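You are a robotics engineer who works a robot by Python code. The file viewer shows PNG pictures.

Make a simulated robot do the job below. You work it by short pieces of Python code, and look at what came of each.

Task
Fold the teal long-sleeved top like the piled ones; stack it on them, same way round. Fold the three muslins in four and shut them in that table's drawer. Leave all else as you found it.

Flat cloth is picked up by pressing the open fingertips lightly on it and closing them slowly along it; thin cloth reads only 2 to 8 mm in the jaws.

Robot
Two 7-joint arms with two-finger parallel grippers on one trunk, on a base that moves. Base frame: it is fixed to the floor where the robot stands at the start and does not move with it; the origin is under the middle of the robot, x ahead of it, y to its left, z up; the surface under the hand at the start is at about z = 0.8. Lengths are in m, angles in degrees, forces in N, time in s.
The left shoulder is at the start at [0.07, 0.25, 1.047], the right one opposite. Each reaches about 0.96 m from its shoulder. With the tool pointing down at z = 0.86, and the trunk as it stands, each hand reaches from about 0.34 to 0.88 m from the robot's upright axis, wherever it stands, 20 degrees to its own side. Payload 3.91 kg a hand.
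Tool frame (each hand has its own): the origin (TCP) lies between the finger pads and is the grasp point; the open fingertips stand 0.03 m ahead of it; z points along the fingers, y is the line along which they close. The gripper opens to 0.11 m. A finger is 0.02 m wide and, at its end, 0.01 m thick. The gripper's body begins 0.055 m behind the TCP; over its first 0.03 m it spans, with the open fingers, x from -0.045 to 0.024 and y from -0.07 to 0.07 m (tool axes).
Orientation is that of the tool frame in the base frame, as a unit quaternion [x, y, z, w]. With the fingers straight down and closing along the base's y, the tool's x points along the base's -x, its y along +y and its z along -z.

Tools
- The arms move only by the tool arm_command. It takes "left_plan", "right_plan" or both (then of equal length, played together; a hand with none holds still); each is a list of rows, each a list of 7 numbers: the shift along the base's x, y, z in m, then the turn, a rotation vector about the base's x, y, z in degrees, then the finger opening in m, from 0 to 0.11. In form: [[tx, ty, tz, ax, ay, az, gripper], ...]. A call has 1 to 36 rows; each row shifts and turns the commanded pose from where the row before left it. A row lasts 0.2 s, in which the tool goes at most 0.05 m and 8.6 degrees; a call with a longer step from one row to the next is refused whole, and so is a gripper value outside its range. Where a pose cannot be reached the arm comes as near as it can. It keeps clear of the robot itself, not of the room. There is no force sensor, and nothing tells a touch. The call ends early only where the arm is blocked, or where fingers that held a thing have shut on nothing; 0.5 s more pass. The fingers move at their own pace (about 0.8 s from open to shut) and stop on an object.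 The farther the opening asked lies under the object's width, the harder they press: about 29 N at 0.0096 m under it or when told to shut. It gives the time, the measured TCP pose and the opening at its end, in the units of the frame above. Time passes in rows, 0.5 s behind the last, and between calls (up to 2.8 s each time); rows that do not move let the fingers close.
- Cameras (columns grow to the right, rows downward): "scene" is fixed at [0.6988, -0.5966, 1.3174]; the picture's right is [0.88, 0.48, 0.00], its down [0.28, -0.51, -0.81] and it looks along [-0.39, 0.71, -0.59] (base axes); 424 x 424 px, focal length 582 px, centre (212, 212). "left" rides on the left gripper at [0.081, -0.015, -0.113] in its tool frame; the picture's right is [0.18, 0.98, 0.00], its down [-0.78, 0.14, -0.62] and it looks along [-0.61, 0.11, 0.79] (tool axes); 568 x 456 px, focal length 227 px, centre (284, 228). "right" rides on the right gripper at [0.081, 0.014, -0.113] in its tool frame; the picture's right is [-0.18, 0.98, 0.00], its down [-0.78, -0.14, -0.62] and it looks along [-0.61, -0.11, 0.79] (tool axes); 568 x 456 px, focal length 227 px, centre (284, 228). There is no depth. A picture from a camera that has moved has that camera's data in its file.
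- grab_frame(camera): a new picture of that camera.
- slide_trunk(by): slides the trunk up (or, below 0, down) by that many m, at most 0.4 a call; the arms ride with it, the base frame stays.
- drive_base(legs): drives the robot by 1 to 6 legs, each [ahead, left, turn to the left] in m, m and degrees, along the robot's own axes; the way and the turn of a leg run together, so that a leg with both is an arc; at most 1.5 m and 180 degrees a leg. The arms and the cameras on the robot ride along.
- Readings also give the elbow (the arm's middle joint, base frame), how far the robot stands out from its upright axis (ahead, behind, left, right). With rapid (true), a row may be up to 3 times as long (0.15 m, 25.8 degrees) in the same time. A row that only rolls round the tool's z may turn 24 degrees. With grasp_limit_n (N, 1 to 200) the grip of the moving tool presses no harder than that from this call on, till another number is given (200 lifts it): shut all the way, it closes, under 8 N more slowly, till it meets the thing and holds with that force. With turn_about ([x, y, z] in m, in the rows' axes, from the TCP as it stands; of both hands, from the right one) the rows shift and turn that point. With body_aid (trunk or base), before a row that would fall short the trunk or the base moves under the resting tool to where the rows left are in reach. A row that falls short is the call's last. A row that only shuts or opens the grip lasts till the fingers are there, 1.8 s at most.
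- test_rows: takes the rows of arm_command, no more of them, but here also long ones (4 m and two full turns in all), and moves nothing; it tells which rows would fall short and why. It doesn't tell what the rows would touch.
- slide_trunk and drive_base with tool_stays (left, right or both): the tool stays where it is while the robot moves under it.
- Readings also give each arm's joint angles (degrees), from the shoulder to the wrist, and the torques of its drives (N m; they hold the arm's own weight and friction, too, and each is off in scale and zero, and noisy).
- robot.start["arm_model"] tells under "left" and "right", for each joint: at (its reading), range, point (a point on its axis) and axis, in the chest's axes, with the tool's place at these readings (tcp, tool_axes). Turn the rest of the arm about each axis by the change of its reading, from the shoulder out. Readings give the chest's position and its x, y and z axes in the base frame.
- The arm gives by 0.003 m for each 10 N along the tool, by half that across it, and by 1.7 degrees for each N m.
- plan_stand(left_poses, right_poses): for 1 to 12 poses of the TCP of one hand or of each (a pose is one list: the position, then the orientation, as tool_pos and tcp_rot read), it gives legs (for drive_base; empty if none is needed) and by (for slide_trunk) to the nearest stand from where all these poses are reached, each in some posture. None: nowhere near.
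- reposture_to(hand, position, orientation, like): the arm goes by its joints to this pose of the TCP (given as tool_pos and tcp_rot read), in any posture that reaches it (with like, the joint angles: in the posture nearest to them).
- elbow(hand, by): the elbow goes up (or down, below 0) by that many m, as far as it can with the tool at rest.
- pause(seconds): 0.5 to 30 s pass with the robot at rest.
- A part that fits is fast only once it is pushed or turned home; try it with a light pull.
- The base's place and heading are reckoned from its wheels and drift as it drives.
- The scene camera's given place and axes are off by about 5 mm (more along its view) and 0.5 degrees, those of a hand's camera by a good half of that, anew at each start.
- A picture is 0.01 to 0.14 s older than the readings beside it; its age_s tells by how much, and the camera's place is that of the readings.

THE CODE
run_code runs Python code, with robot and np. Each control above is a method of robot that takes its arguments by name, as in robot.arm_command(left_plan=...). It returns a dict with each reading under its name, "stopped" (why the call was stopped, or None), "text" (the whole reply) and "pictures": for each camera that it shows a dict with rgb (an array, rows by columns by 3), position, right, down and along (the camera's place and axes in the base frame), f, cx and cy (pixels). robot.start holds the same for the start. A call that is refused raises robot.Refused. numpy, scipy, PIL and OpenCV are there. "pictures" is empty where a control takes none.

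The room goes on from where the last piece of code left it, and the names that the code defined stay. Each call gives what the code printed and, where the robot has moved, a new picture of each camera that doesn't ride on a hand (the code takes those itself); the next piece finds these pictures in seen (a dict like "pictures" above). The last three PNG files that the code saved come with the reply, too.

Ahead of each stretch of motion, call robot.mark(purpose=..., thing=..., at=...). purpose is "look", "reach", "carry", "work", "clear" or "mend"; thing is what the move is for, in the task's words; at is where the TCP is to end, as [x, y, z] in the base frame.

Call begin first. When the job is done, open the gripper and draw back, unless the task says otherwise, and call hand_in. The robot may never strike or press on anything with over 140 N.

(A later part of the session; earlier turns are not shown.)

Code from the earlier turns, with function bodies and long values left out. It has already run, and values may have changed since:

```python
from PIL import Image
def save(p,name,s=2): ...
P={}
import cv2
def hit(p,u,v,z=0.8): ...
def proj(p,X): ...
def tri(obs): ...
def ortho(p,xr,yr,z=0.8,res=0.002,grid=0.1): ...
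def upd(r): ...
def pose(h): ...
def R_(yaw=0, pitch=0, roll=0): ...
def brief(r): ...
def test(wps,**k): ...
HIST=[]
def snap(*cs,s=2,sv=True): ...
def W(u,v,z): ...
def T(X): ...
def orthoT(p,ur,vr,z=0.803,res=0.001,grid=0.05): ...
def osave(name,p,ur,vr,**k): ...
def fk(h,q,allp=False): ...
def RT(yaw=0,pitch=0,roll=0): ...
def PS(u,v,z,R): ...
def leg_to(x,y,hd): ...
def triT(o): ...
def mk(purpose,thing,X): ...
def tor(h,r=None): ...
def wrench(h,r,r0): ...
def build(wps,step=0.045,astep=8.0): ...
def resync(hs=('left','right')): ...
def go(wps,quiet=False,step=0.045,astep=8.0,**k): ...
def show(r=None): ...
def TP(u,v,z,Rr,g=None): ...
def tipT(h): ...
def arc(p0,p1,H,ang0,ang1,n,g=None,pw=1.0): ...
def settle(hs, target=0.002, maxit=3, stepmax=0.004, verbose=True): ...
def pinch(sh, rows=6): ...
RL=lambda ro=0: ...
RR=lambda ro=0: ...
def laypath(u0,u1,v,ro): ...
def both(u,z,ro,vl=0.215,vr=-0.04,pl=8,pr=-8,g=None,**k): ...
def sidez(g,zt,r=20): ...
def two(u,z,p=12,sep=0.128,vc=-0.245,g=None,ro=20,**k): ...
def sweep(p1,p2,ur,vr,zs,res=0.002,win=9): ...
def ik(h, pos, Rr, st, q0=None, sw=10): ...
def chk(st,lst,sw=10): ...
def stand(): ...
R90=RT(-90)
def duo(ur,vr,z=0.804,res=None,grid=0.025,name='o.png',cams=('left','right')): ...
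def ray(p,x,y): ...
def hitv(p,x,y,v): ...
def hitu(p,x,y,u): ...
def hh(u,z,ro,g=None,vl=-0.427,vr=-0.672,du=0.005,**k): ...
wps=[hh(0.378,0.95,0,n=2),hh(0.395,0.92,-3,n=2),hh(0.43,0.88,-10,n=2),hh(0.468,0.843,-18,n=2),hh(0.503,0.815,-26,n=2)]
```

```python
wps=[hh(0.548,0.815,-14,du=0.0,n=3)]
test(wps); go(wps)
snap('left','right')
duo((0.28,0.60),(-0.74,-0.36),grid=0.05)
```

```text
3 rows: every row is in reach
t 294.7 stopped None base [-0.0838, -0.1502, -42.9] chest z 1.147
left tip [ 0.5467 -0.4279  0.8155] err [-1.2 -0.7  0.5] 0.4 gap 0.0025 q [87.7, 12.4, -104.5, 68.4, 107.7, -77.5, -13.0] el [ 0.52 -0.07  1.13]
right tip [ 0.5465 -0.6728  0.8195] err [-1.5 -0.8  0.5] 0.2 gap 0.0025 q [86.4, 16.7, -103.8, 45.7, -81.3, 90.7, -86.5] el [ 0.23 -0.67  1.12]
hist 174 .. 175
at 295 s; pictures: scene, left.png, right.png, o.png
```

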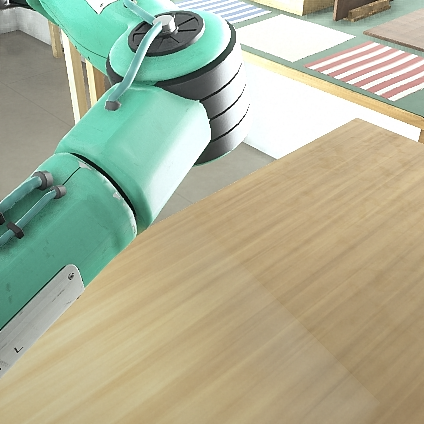

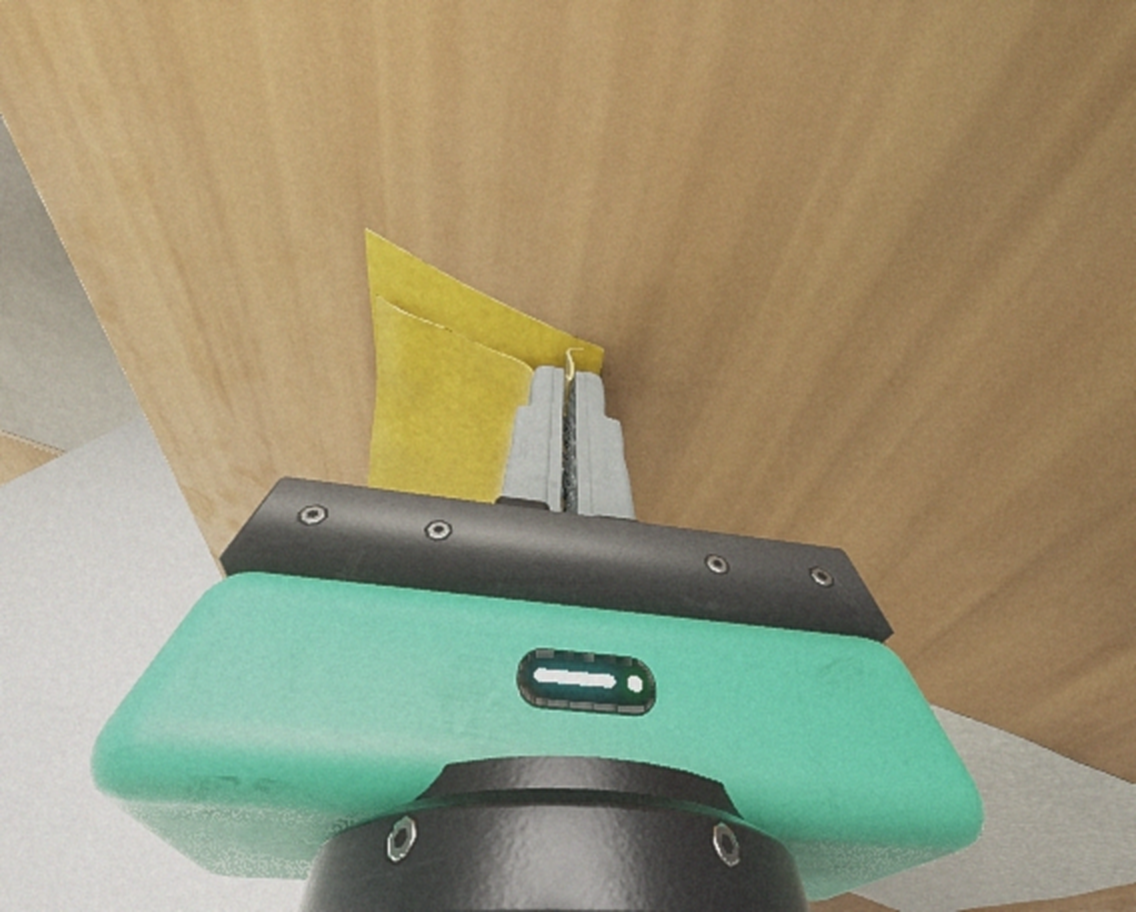

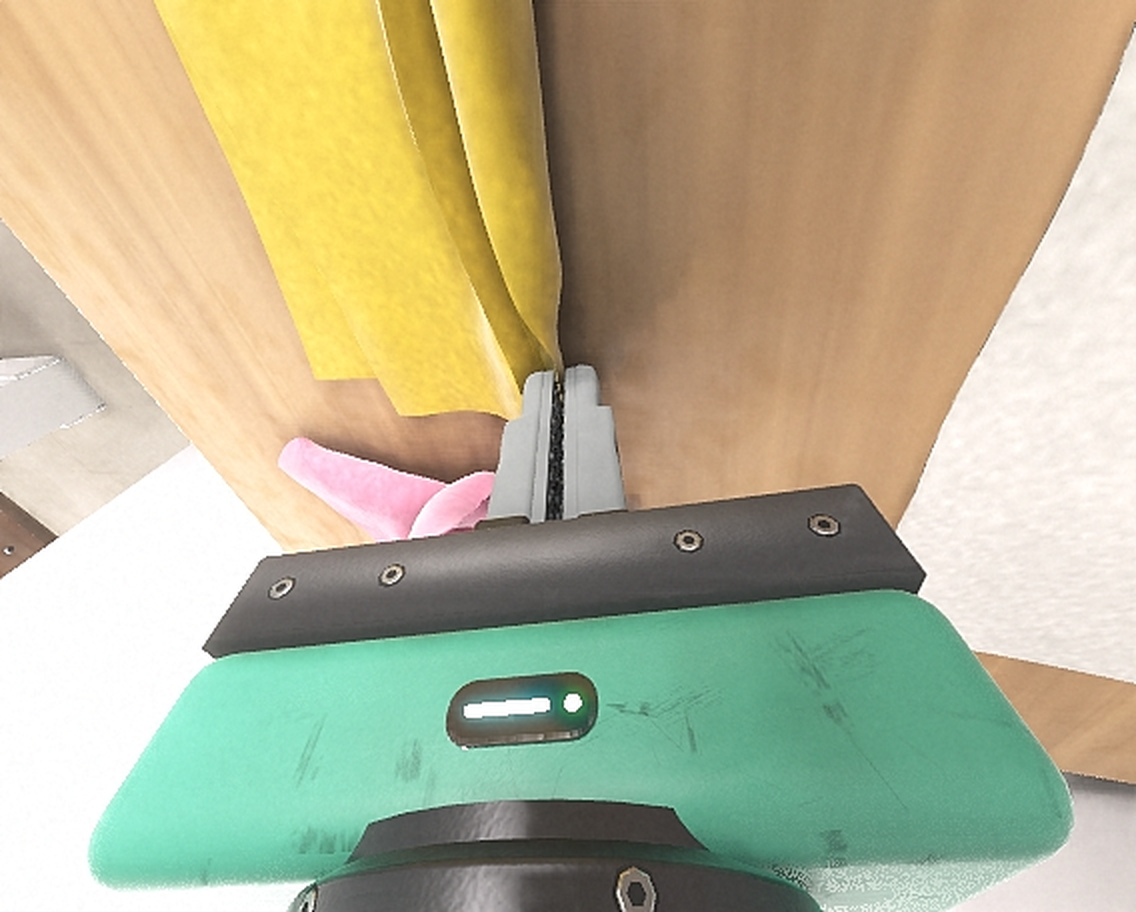

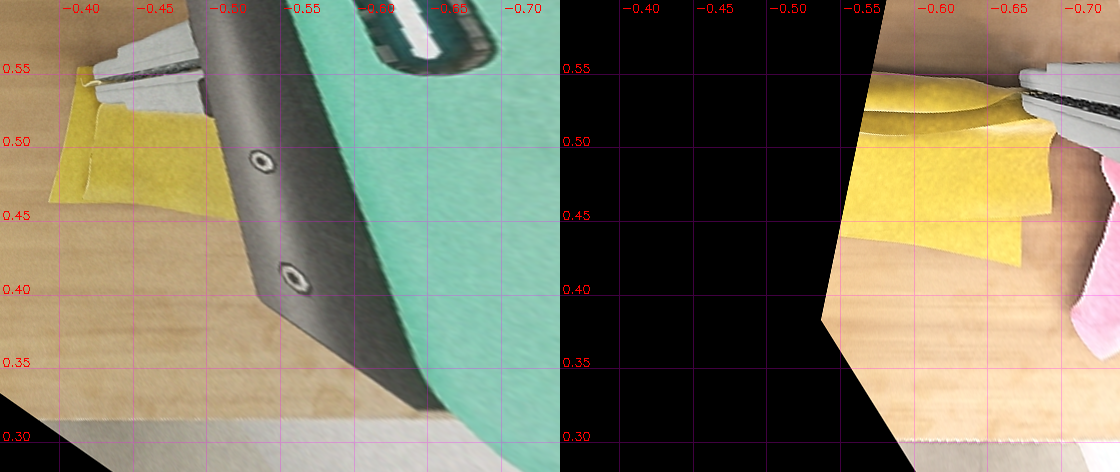

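```python
wps=[hh(0.545,0.845,-18,du=-0.005,n=2)]
test(wps); go(wps)
snap('left','right')
duo((0.28,0.60),(-0.74,-0.36),grid=0.05)
```

```text
2 rows: every row is in reach
t 295.6 stopped None base [-0.0838, -0.1502, -42.9] chest z 1.147
left tip [ 0.5438 -0.4281  0.8457] err [-1.2 -1.1  0.7] 0.2 gap 0.0025 q [88.6, 12.7, -101.9, 67.2, 111.0, -81.9, -14.1] el [ 0.52 -0.07  1.13]
right tip [ 0.5388 -0.6732  0.85  ] err [-1.2 -1.2  1.1] 0.1 gap 0.0025 q [88.4, 15.9, -103.8, 44.5, -80.1, 96.5, -87.1] el [ 0.24 -0.67  1.13]
hist 176 .. 177
at 296 s; pictures: scene, left.png, right.png, o.png
```

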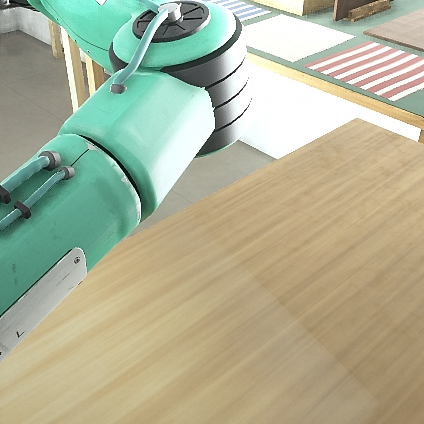

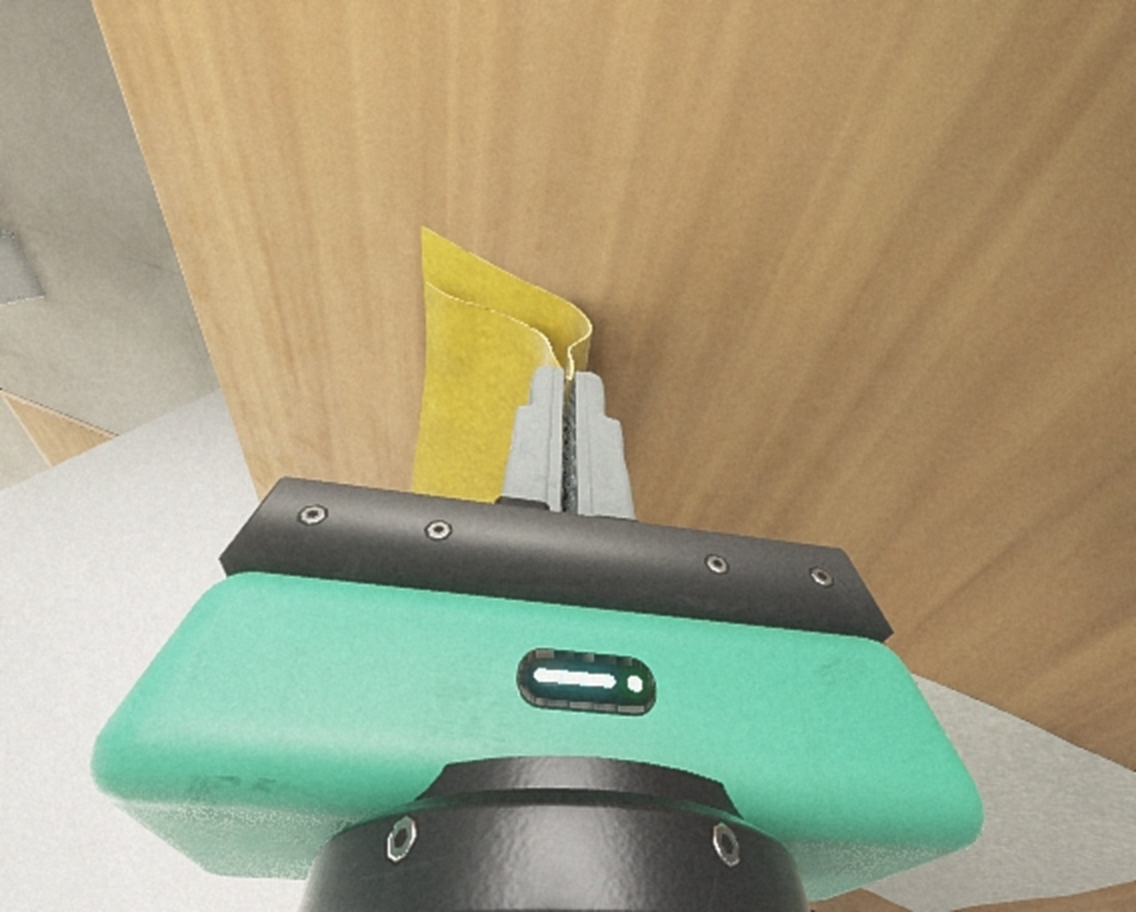

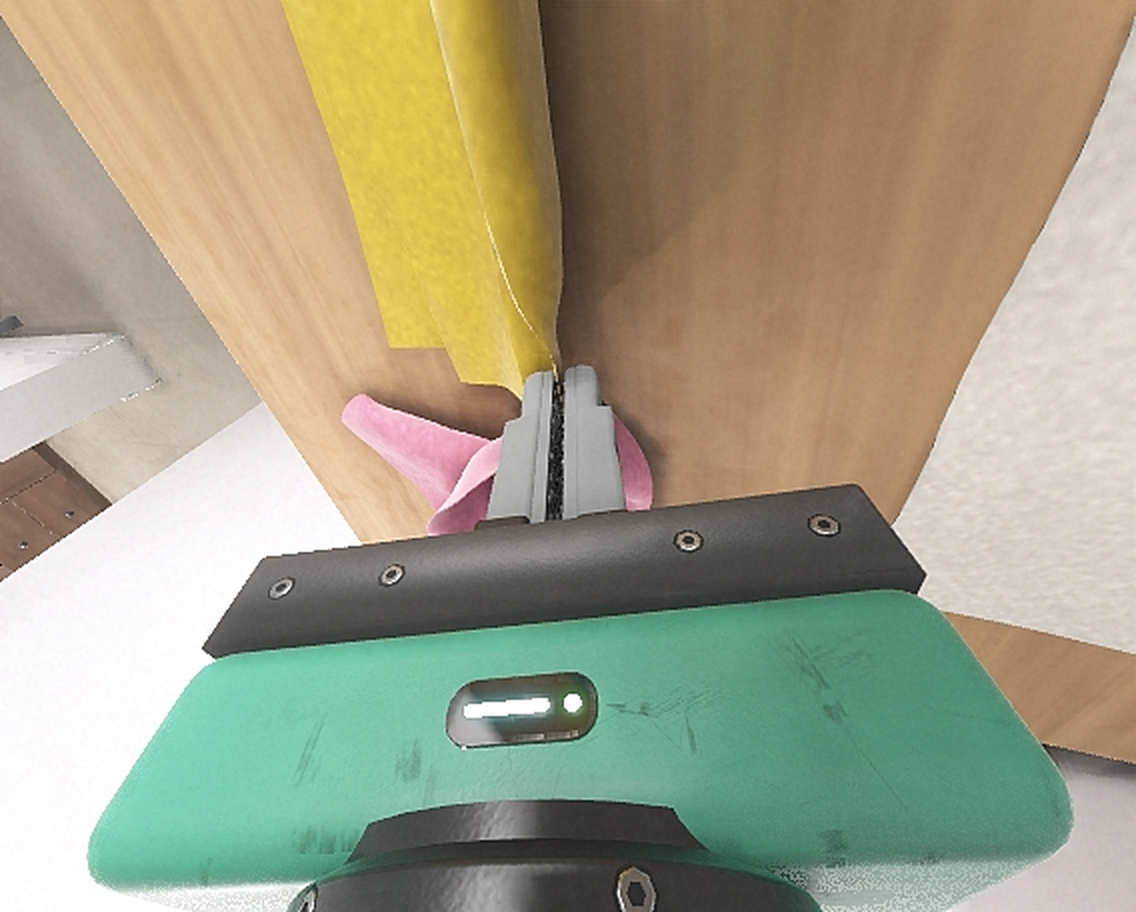

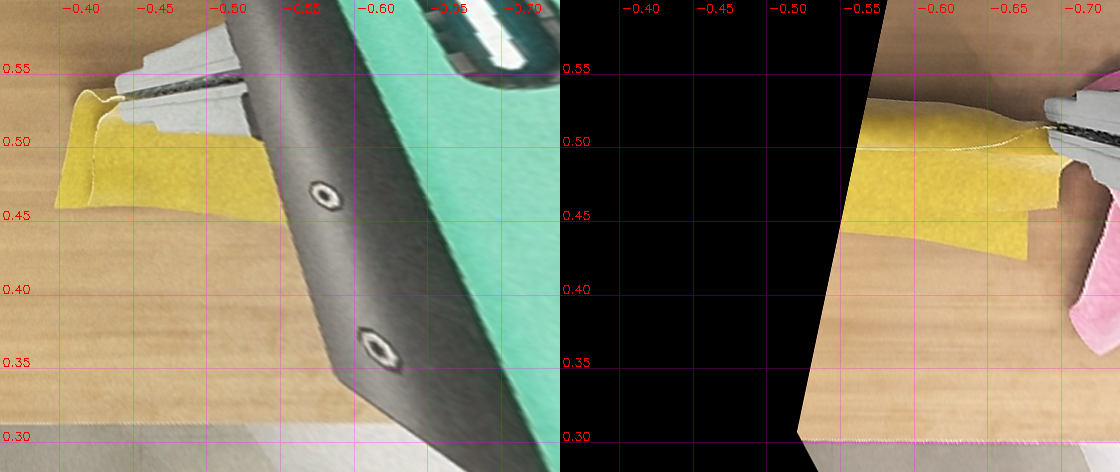

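```python
mk('clear','yellow muslin',W(0.50,-0.65,0.96))
wps=[hh(0.553,0.843,-16,g=0.018,du=-0.005,n=2),hh(0.592,0.840,-6,g=0.022,du=-0.005,n=2),
     {'left':TP(0.585,-0.40,0.885,RT(-90,0,-3),0.03),'right':TP(0.58,-0.67,0.89,RT(-100,0,0),0.03),'n':2},
     {'left':TP(0.53,-0.36,0.94,RT(-90,-15,0),0.06),'right':TP(0.48,-0.66,0.92,RT(-180,0,0),0.06)}]
test(wps); go(wps)
snap('left','right')
duo((0.35,0.65),(-0.74,-0.36),grid=0.05)
```

```text
16 rows: every row is in reach
t 299.6 stopped None base [-0.0838, -0.1502, -42.9] chest z 1.1472
left tip [ 0.5281 -0.361   0.9408] err [-2.  -1.1  0.8] 0.2 gap 0.0604 q [104.6, 14.6, -109.2, 85.5, 105.8, -91.1, 1.4] el [ 0.51 -0.05  1.24]
right tip [ 0.4785 -0.6614  0.9211] err [-1.3 -1.3  1.1] 0.3 gap 0.0599 q [100.1, 36.9, -106.3, 83.7, -81.0, 81.1, 20.1] el [ 0.12 -0.76  1.2 ]
hist 178 .. 179
at 300 s; pictures: scene, left.png, right.png, o.png
```

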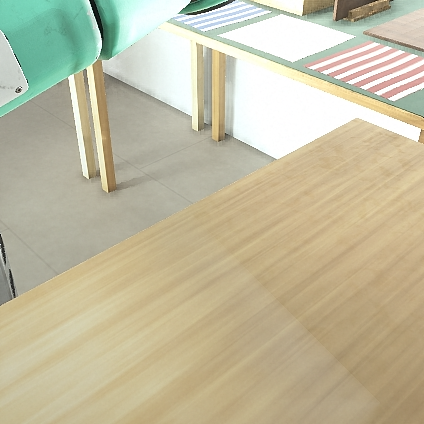

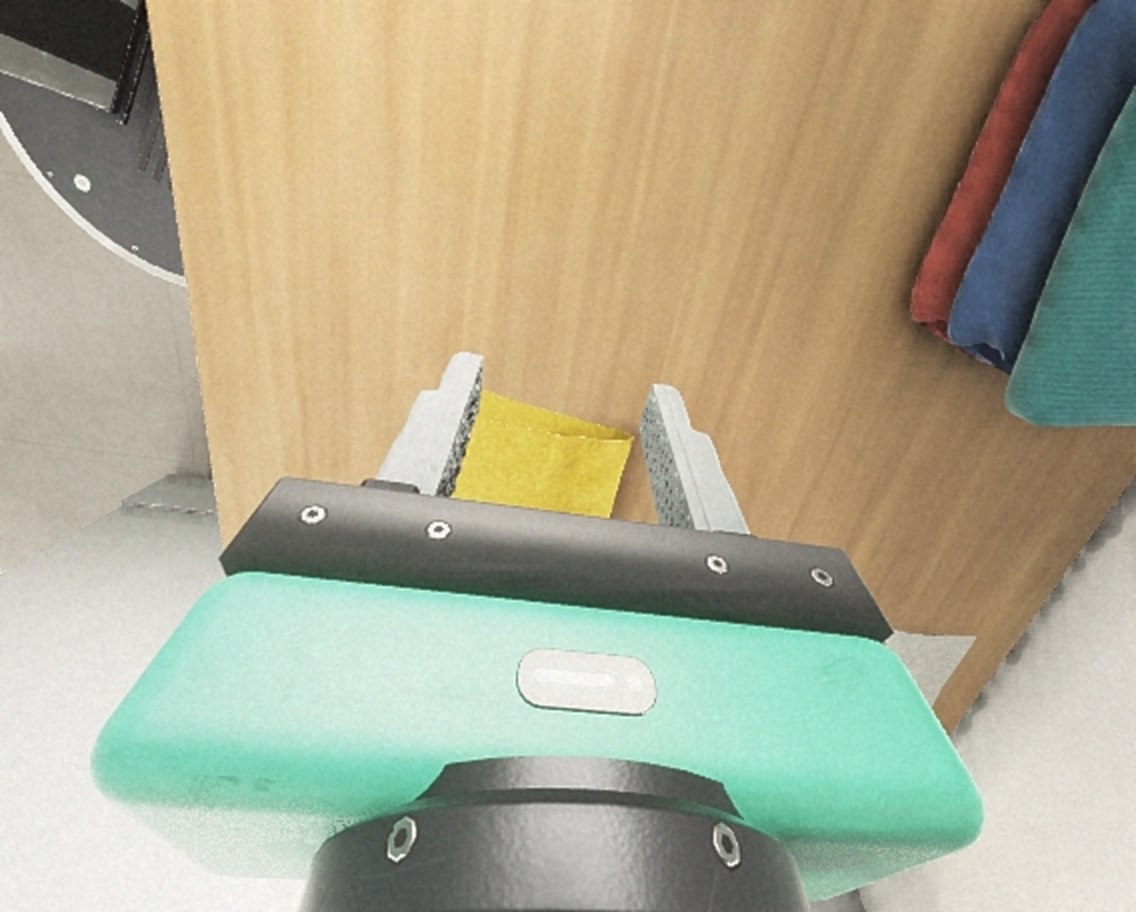

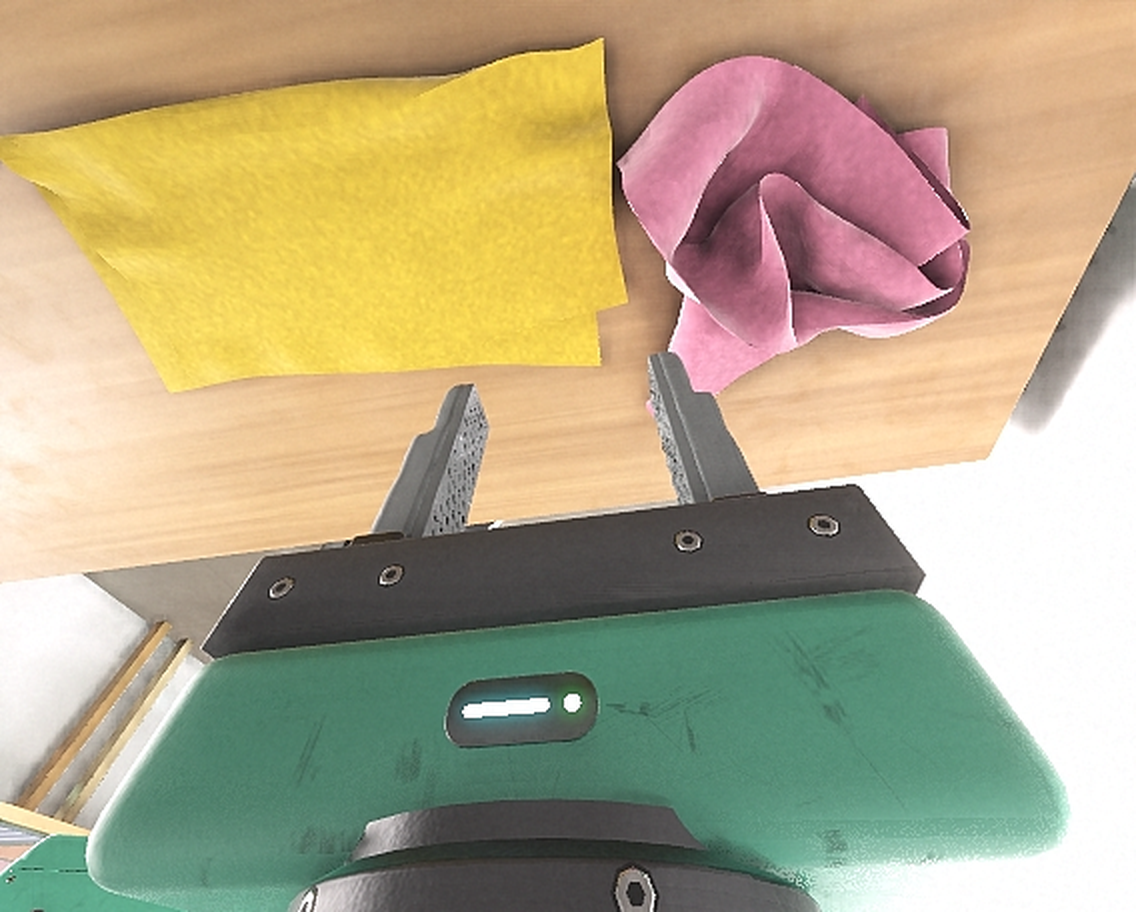

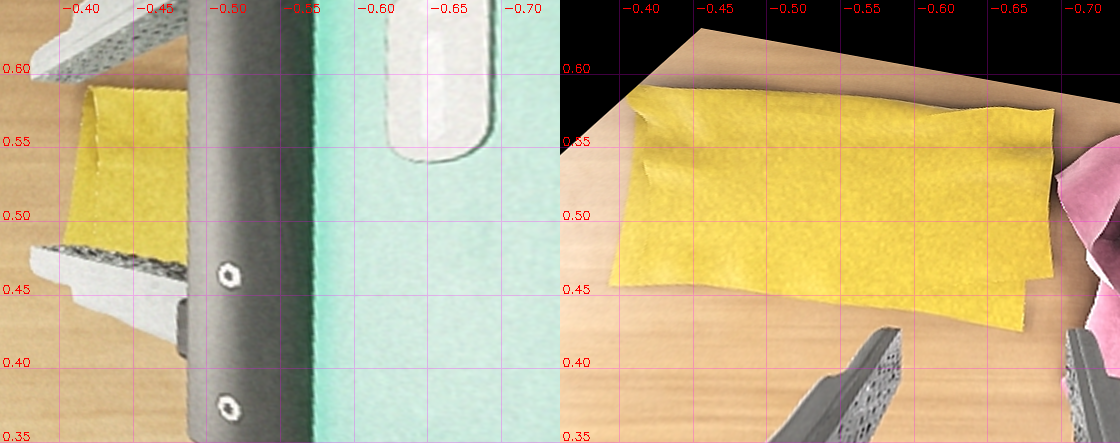

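```python
mk('mend','yellow muslin',W(0.473,-0.657,0.835))
Ra=RT(-110,0,1.2)
wps=[{'right':TP(0.475,-0.657,0.83,Ra,0.07)},{'right':TP(0.475,-0.657,0.8035,Ra,0.07),'n':2}]
test(wps); go(wps)
snap('right'); save(P['right'],'r0.png',2)
go([{'right':TP(0.461,-0.652,0.8035,RT(-113,0,1.2),0.04),'n':5}])
snap('right')
Image.fromarray(np.hstack([orthoT(HIST[i][1],(0.40,0.62),(-0.74,-0.54),z=0.804,res=0.0004,grid=0.02) for i in (-2,-1)])).save('o.png')
```

```text
11 rows: every row is in reach
t 302.2 stopped None base [-0.0838, -0.1502, -42.9] chest z 1.1482
left tip [ 0.5277 -0.3611  0.9412] err [-2.4 -1.1  1.2] 0.2 gap 0.0604 q [104.5, 14.6, -109.3, 85.4, 105.7, -91.1, 1.4] el [ 0.51 -0.06  1.24]
right tip [ 0.4733 -0.6586  0.8063] err [-1.7 -1.6  2.8] 0.1 gap 0.069 q [89.8, 36.6, -107.6, 83.4, -89.2, 71.4, -48.0] el [ 0.13 -0.77  1.14]
hist 180 .. 180
t 303.5 stopped None base [-0.0838, -0.1502, -42.9] chest z 1.1481
left tip [ 0.5278 -0.361   0.941 ] err [-2.3 -1.1  1. ] 0.2 gap 0.0604 q [104.5, 14.6, -109.3, 85.4, 105.7, -91.1, 1.3] el [ 0.51 -0.06  1.24]
right tip [ 0.4602 -0.6542  0.8062] err [-0.8 -2.1  2.7] 0.3 gap 0.0397 q [90.0, 38.1, -107.9, 86.5, -90.1, 71.2, -43.5] el [ 0.12 -0.77  1.14]
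hist 181 .. 181
at 304 s; pictures: scene, r0.png, right.png, o.png
```

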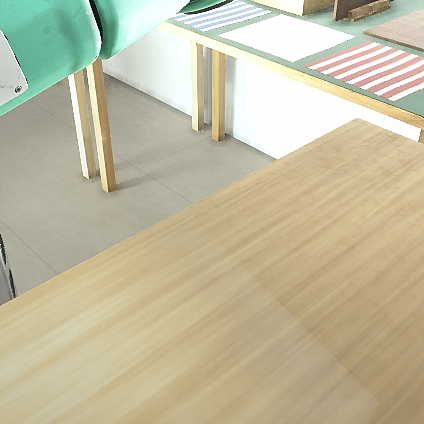

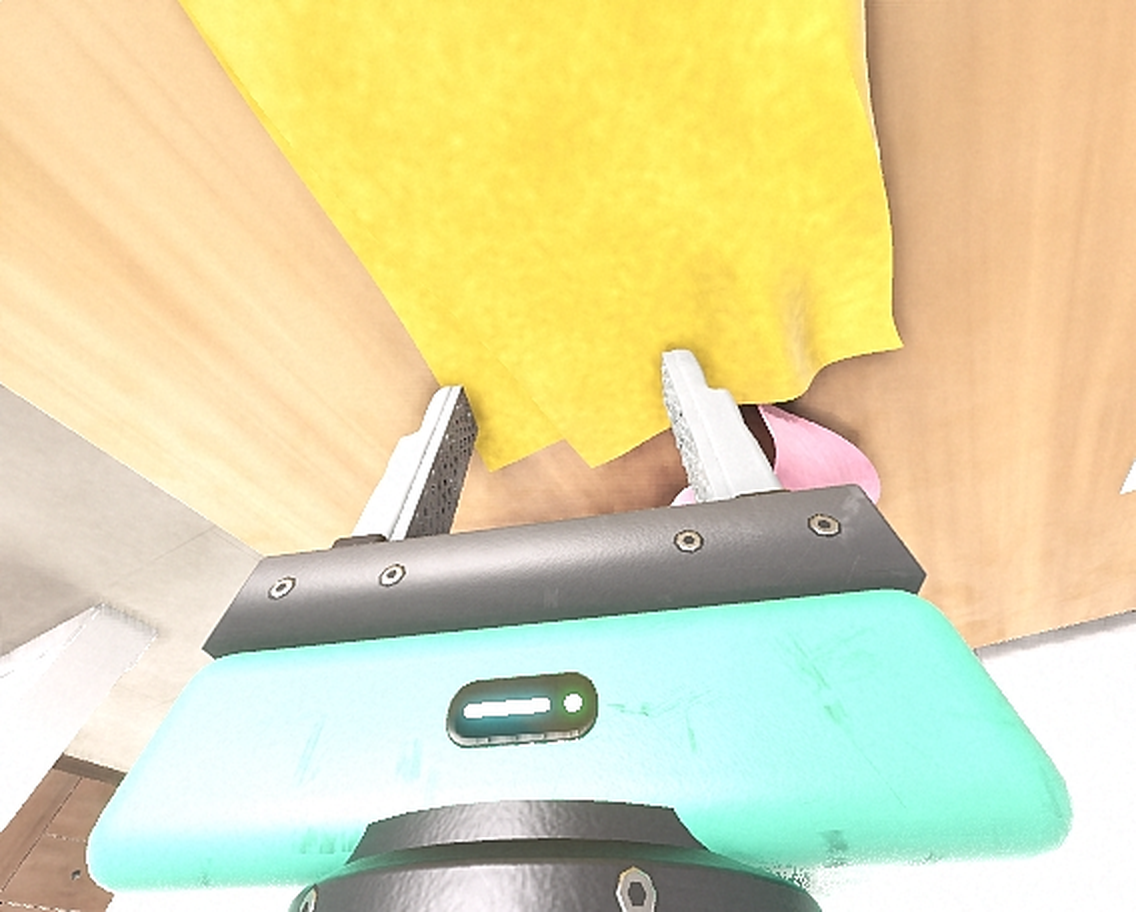

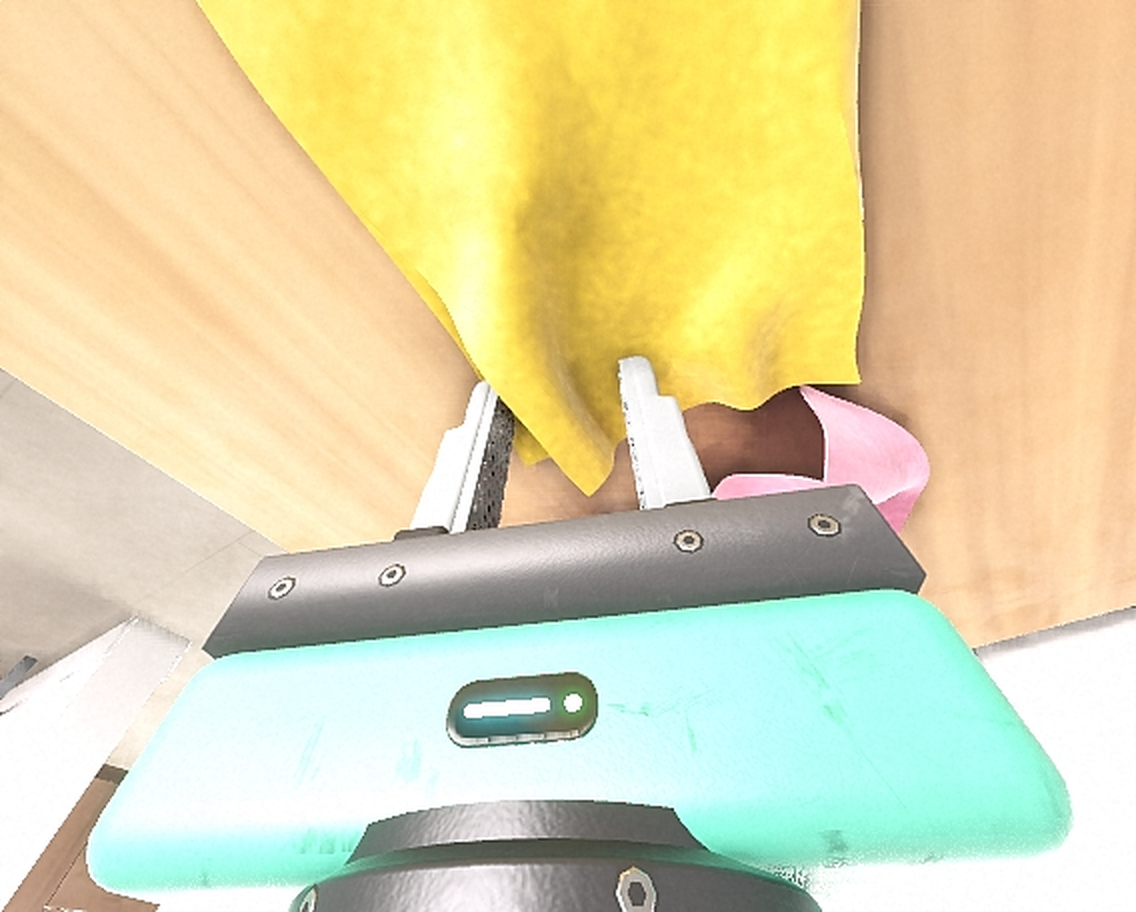

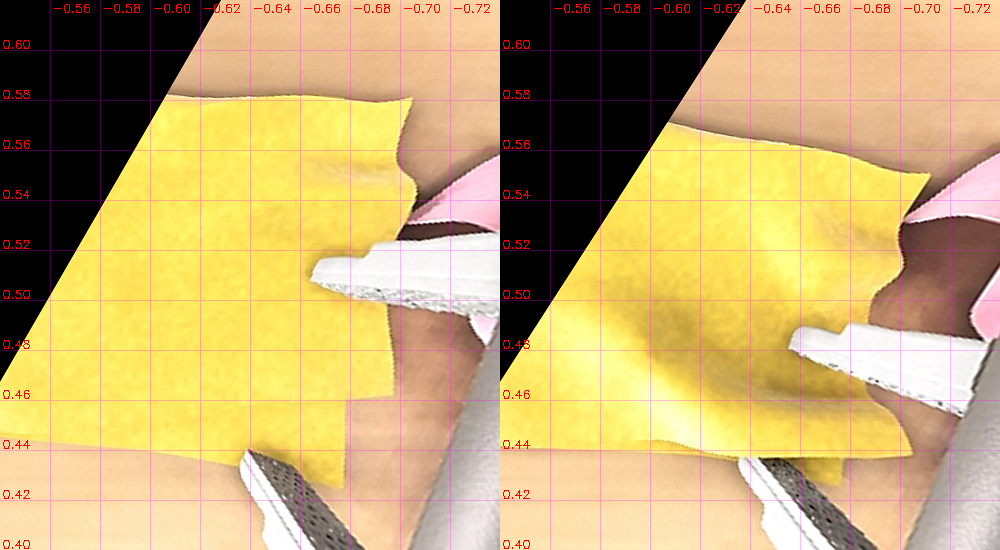

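```python
go([{'right':TP(0.462,-0.654,0.835,RT(-110,0,0),0.05),'n':2},{'right':TP(0.47,-0.688,0.85,RT(-95,0,0),0.06),'n':2}])
snap('right')
Image.fromarray(np.hstack([orthoT(HIST[i][1],(0.38,0.62),(-0.76,-0.54),z=0.804,res=0.0004,grid=0.02) for i in (-3,-1)])).save('o.png')
```

```text
t 305.4 stopped None base [-0.0838, -0.1502, -42.9] chest z 1.148
left tip [ 0.5278 -0.3612  0.941 ] err [-2.2 -1.3  1. ] 0.2 gap 0.0604 q [104.5, 14.6, -109.3, 85.4, 105.7, -91.1, 1.4] el [ 0.51 -0.06  1.24]
right tip [ 0.4691 -0.6896  0.8511] err [-0.9 -1.6  1.1] 0.1 gap 0.0597 q [92.6, 39.2, -105.3, 82.0, -86.2, 76.6, -67.7] el [ 0.11 -0.77  1.16]
hist 182 .. 182
at 305 s; pictures: scene, right.png, o.png
```

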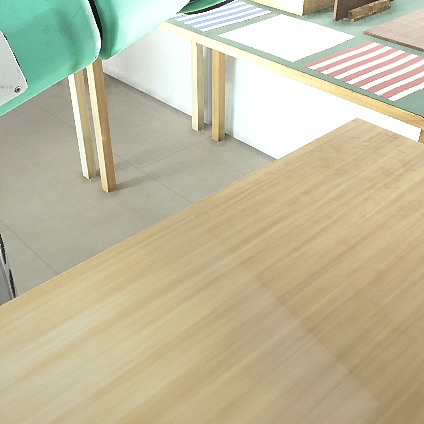

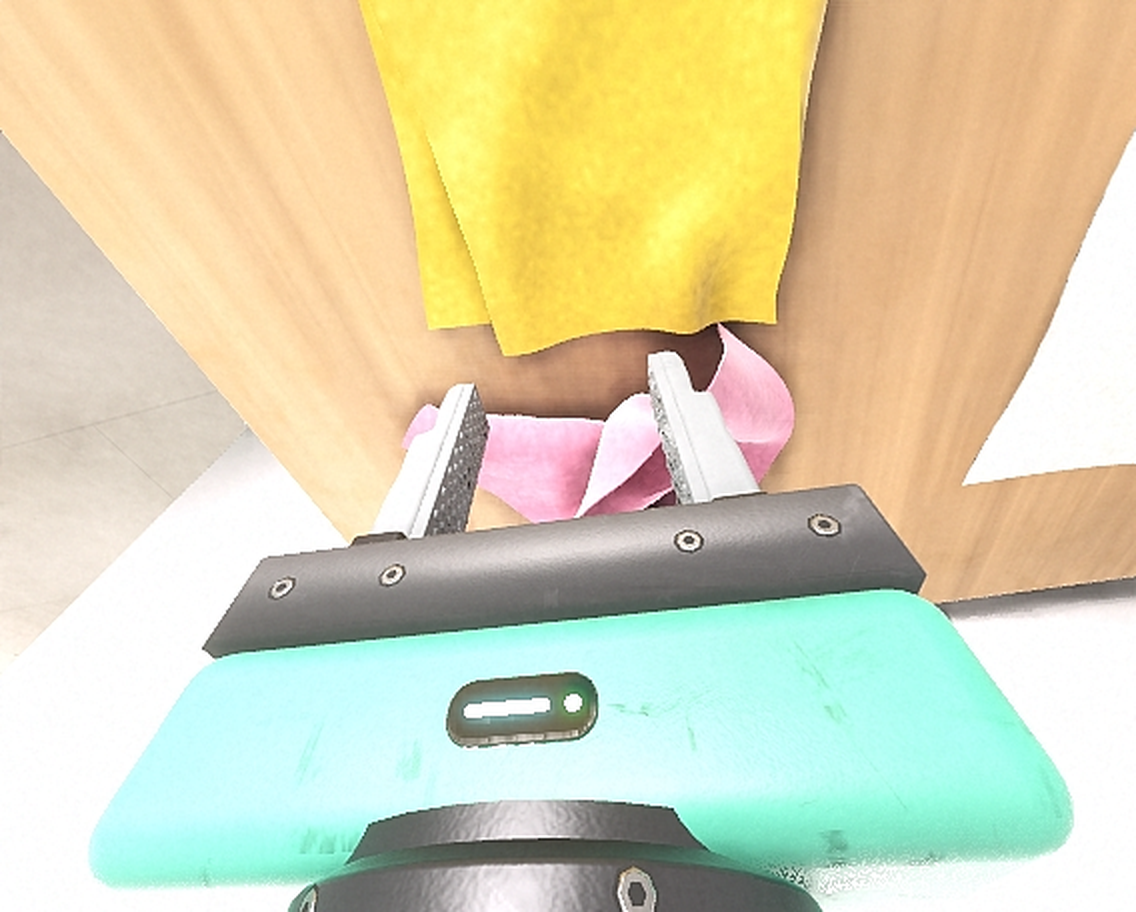

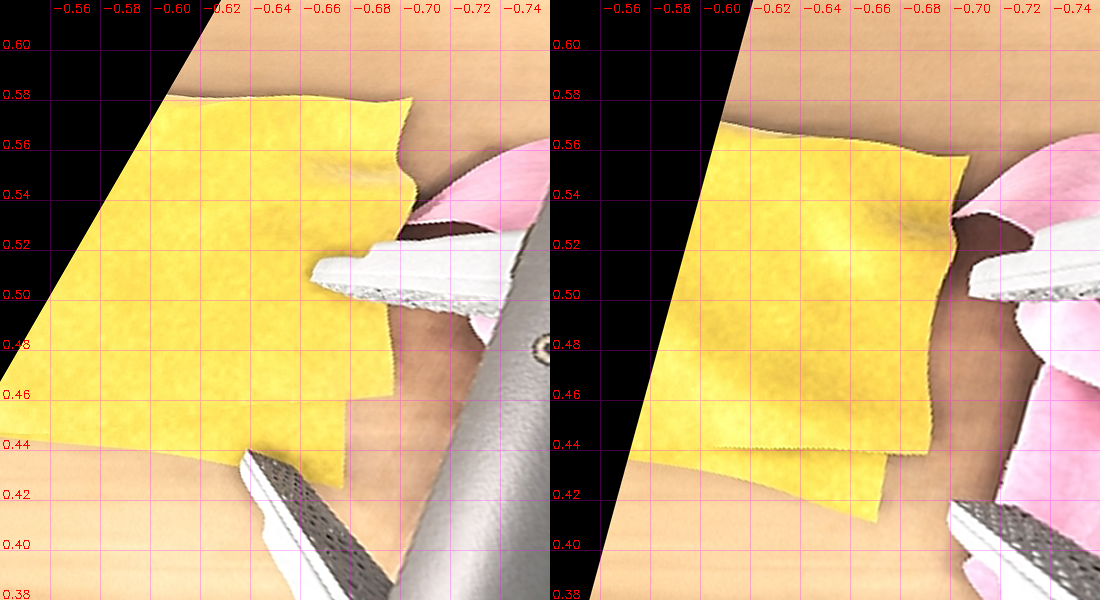

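```python
Rb=RT(-95,0,0)
go([{'right':TP(0.459,-0.688,0.8045,Rb,0.06),'n':3}])
snap('right'); save(P['right'],'r0.png',2)
pinch({'right':(0.022,-0.002,0)},rows=8)
snap('right')
Image.fromarray(np.hstack([orthoT(HIST[i][1],(0.38,0.62),(-0.76,-0.54),z=0.804,res=0.0004,grid=0.02) for i in (-2,-1)])).save('o.png')
```

```text
t 306.4 stopped None base [-0.0838, -0.1502, -42.9] chest z 1.1497
left tip [ 0.5277 -0.3612  0.9409] err [-2.3 -1.2  0.9] 0.2 gap 0.0604 q [104.3, 14.6, -109.4, 85.4, 105.6, -91.0, 1.4] el [ 0.51 -0.06  1.24]
right tip [ 0.4586 -0.6898  0.8064] err [-0.6 -1.9  1.9] 0.3 gap 0.0599 q [89.6, 39.6, -107.5, 82.4, -88.2, 71.9, -67.1] el [ 0.11 -0.78  1.14]
hist 183 .. 183
t 308.4 stopped None base [-0.0838, -0.1502, -42.9] chest z 1.1496
left tip [ 0.5283 -0.3611  0.9412] err [-1.7 -1.2  1.2] 0.2 gap 0.0604 q [104.4, 14.6, -109.3, 85.4, 105.6, -91.0, 1.3] el [ 0.51 -0.06  1.24]
right tip [ 0.4801 -0.6919  0.8064] err [-1.  -1.9  1.9] 0.2 gap 0.0019 q [88.9, 36.7, -106.7, 77.5, -87.1, 72.5, -69.2] el [ 0.13 -0.77  1.14]
hist 184 .. 184
at 308 s; pictures: scene, r0.png, right.png, o.png
```

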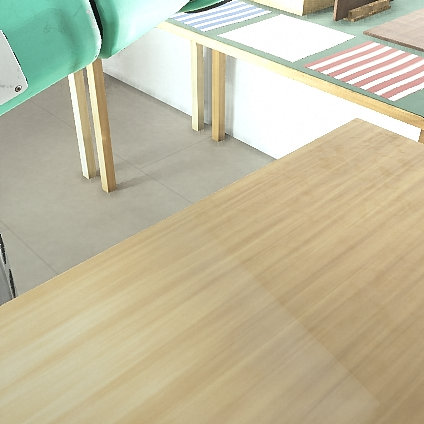

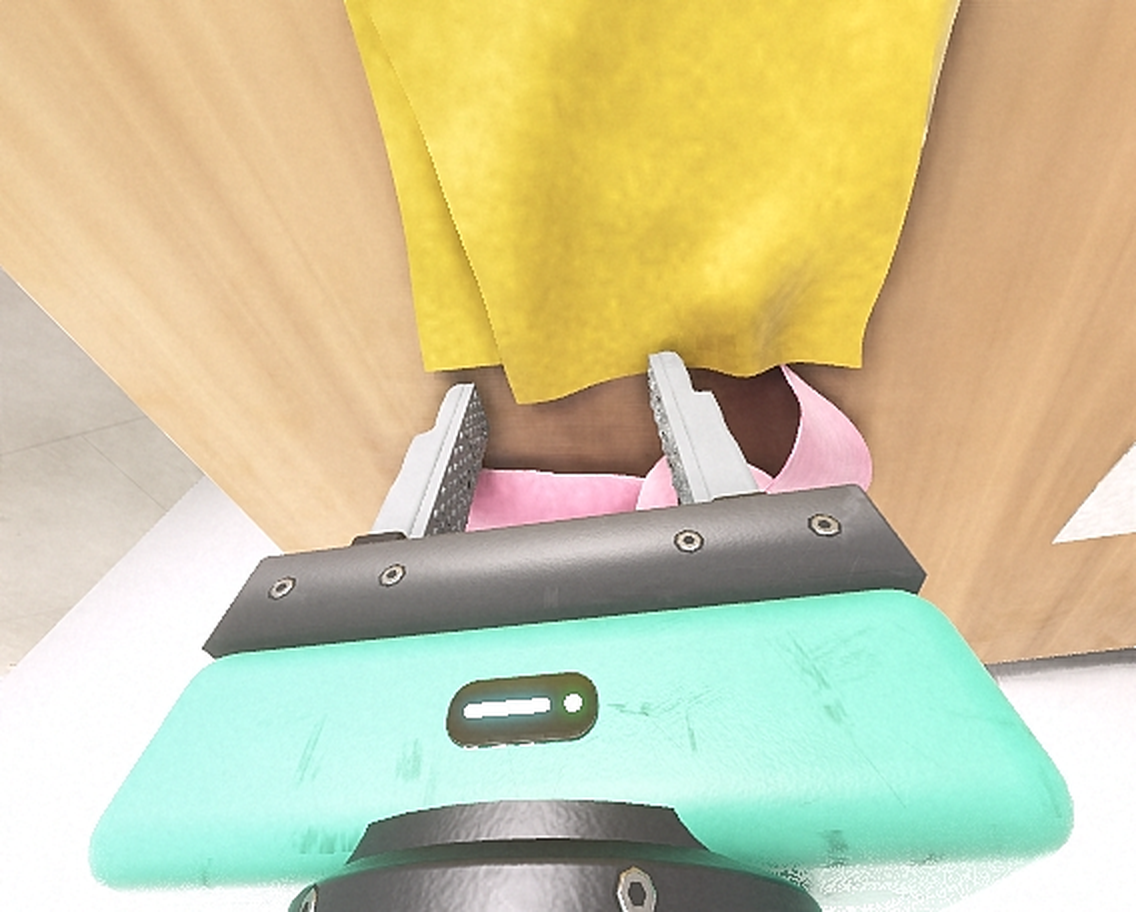

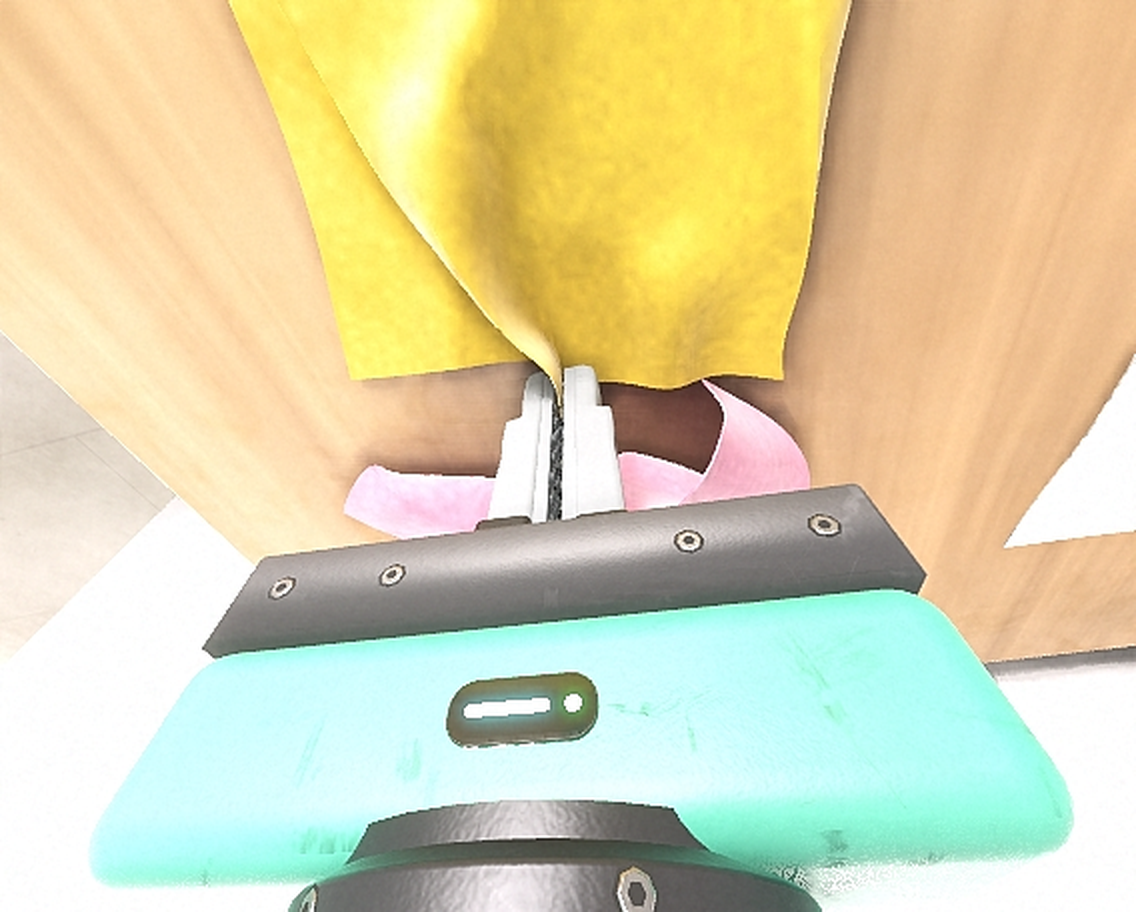

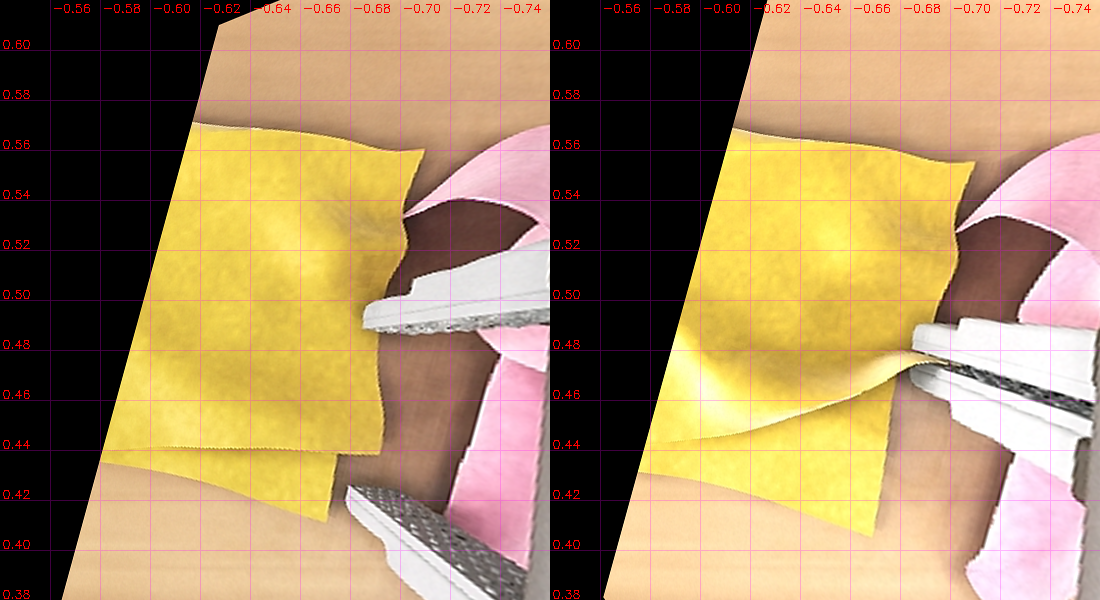

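```python
mk('work','yellow muslin',W(0.44,-0.676,0.84))
wps=[{'right':TP(0.497,-0.688,0.845,RT(-96,0,5)),'n':2},{'right':TP(0.50,-0.684,0.878,RT(-97,0,12)),'n':2},
     {'right':TP(0.473,-0.678,0.86,RT(-97,0,24)),'n':2},{'right':TP(0.457,-0.675,0.828,RT(-97,0,38)),'n':2}]
test(wps); chk(stand(),[('e','right',wps[-1]['right'])]); go(wps)
snap('left','right')
duo((0.35,0.65),(-0.74,-0.36),grid=0.05)
```

```text
8 rows: every row is in reach
e          right err 0.000 margin  33(J5) q [  83   55 -105  108 -131   44  -37] el [ 0.01 -0.81  1.12] sw 10 wr [ 0.32 -0.66  1.  ]
t 310.5 stopped None base [-0.0838, -0.1502, -42.9] chest z 1.146
left tip [ 0.5283 -0.3614  0.9414] err [-1.7 -1.5  1.4] 0.2 gap 0.0604 q [104.6, 14.7, -109.2, 85.3, 105.8, -91.3, 1.2] el [ 0.51 -0.05  1.24]
right tip [ 0.456  -0.677   0.8292] err [-1.1 -1.9  1.2] 0.3 gap 0.0019 q [85.9, 55.9, -106.6, 108.8, -131.2, 44.4, -35.1] el [ 0.   -0.81  1.12]
hist 185 .. 186
at 311 s; pictures: scene, left.png, right.png, o.png
```

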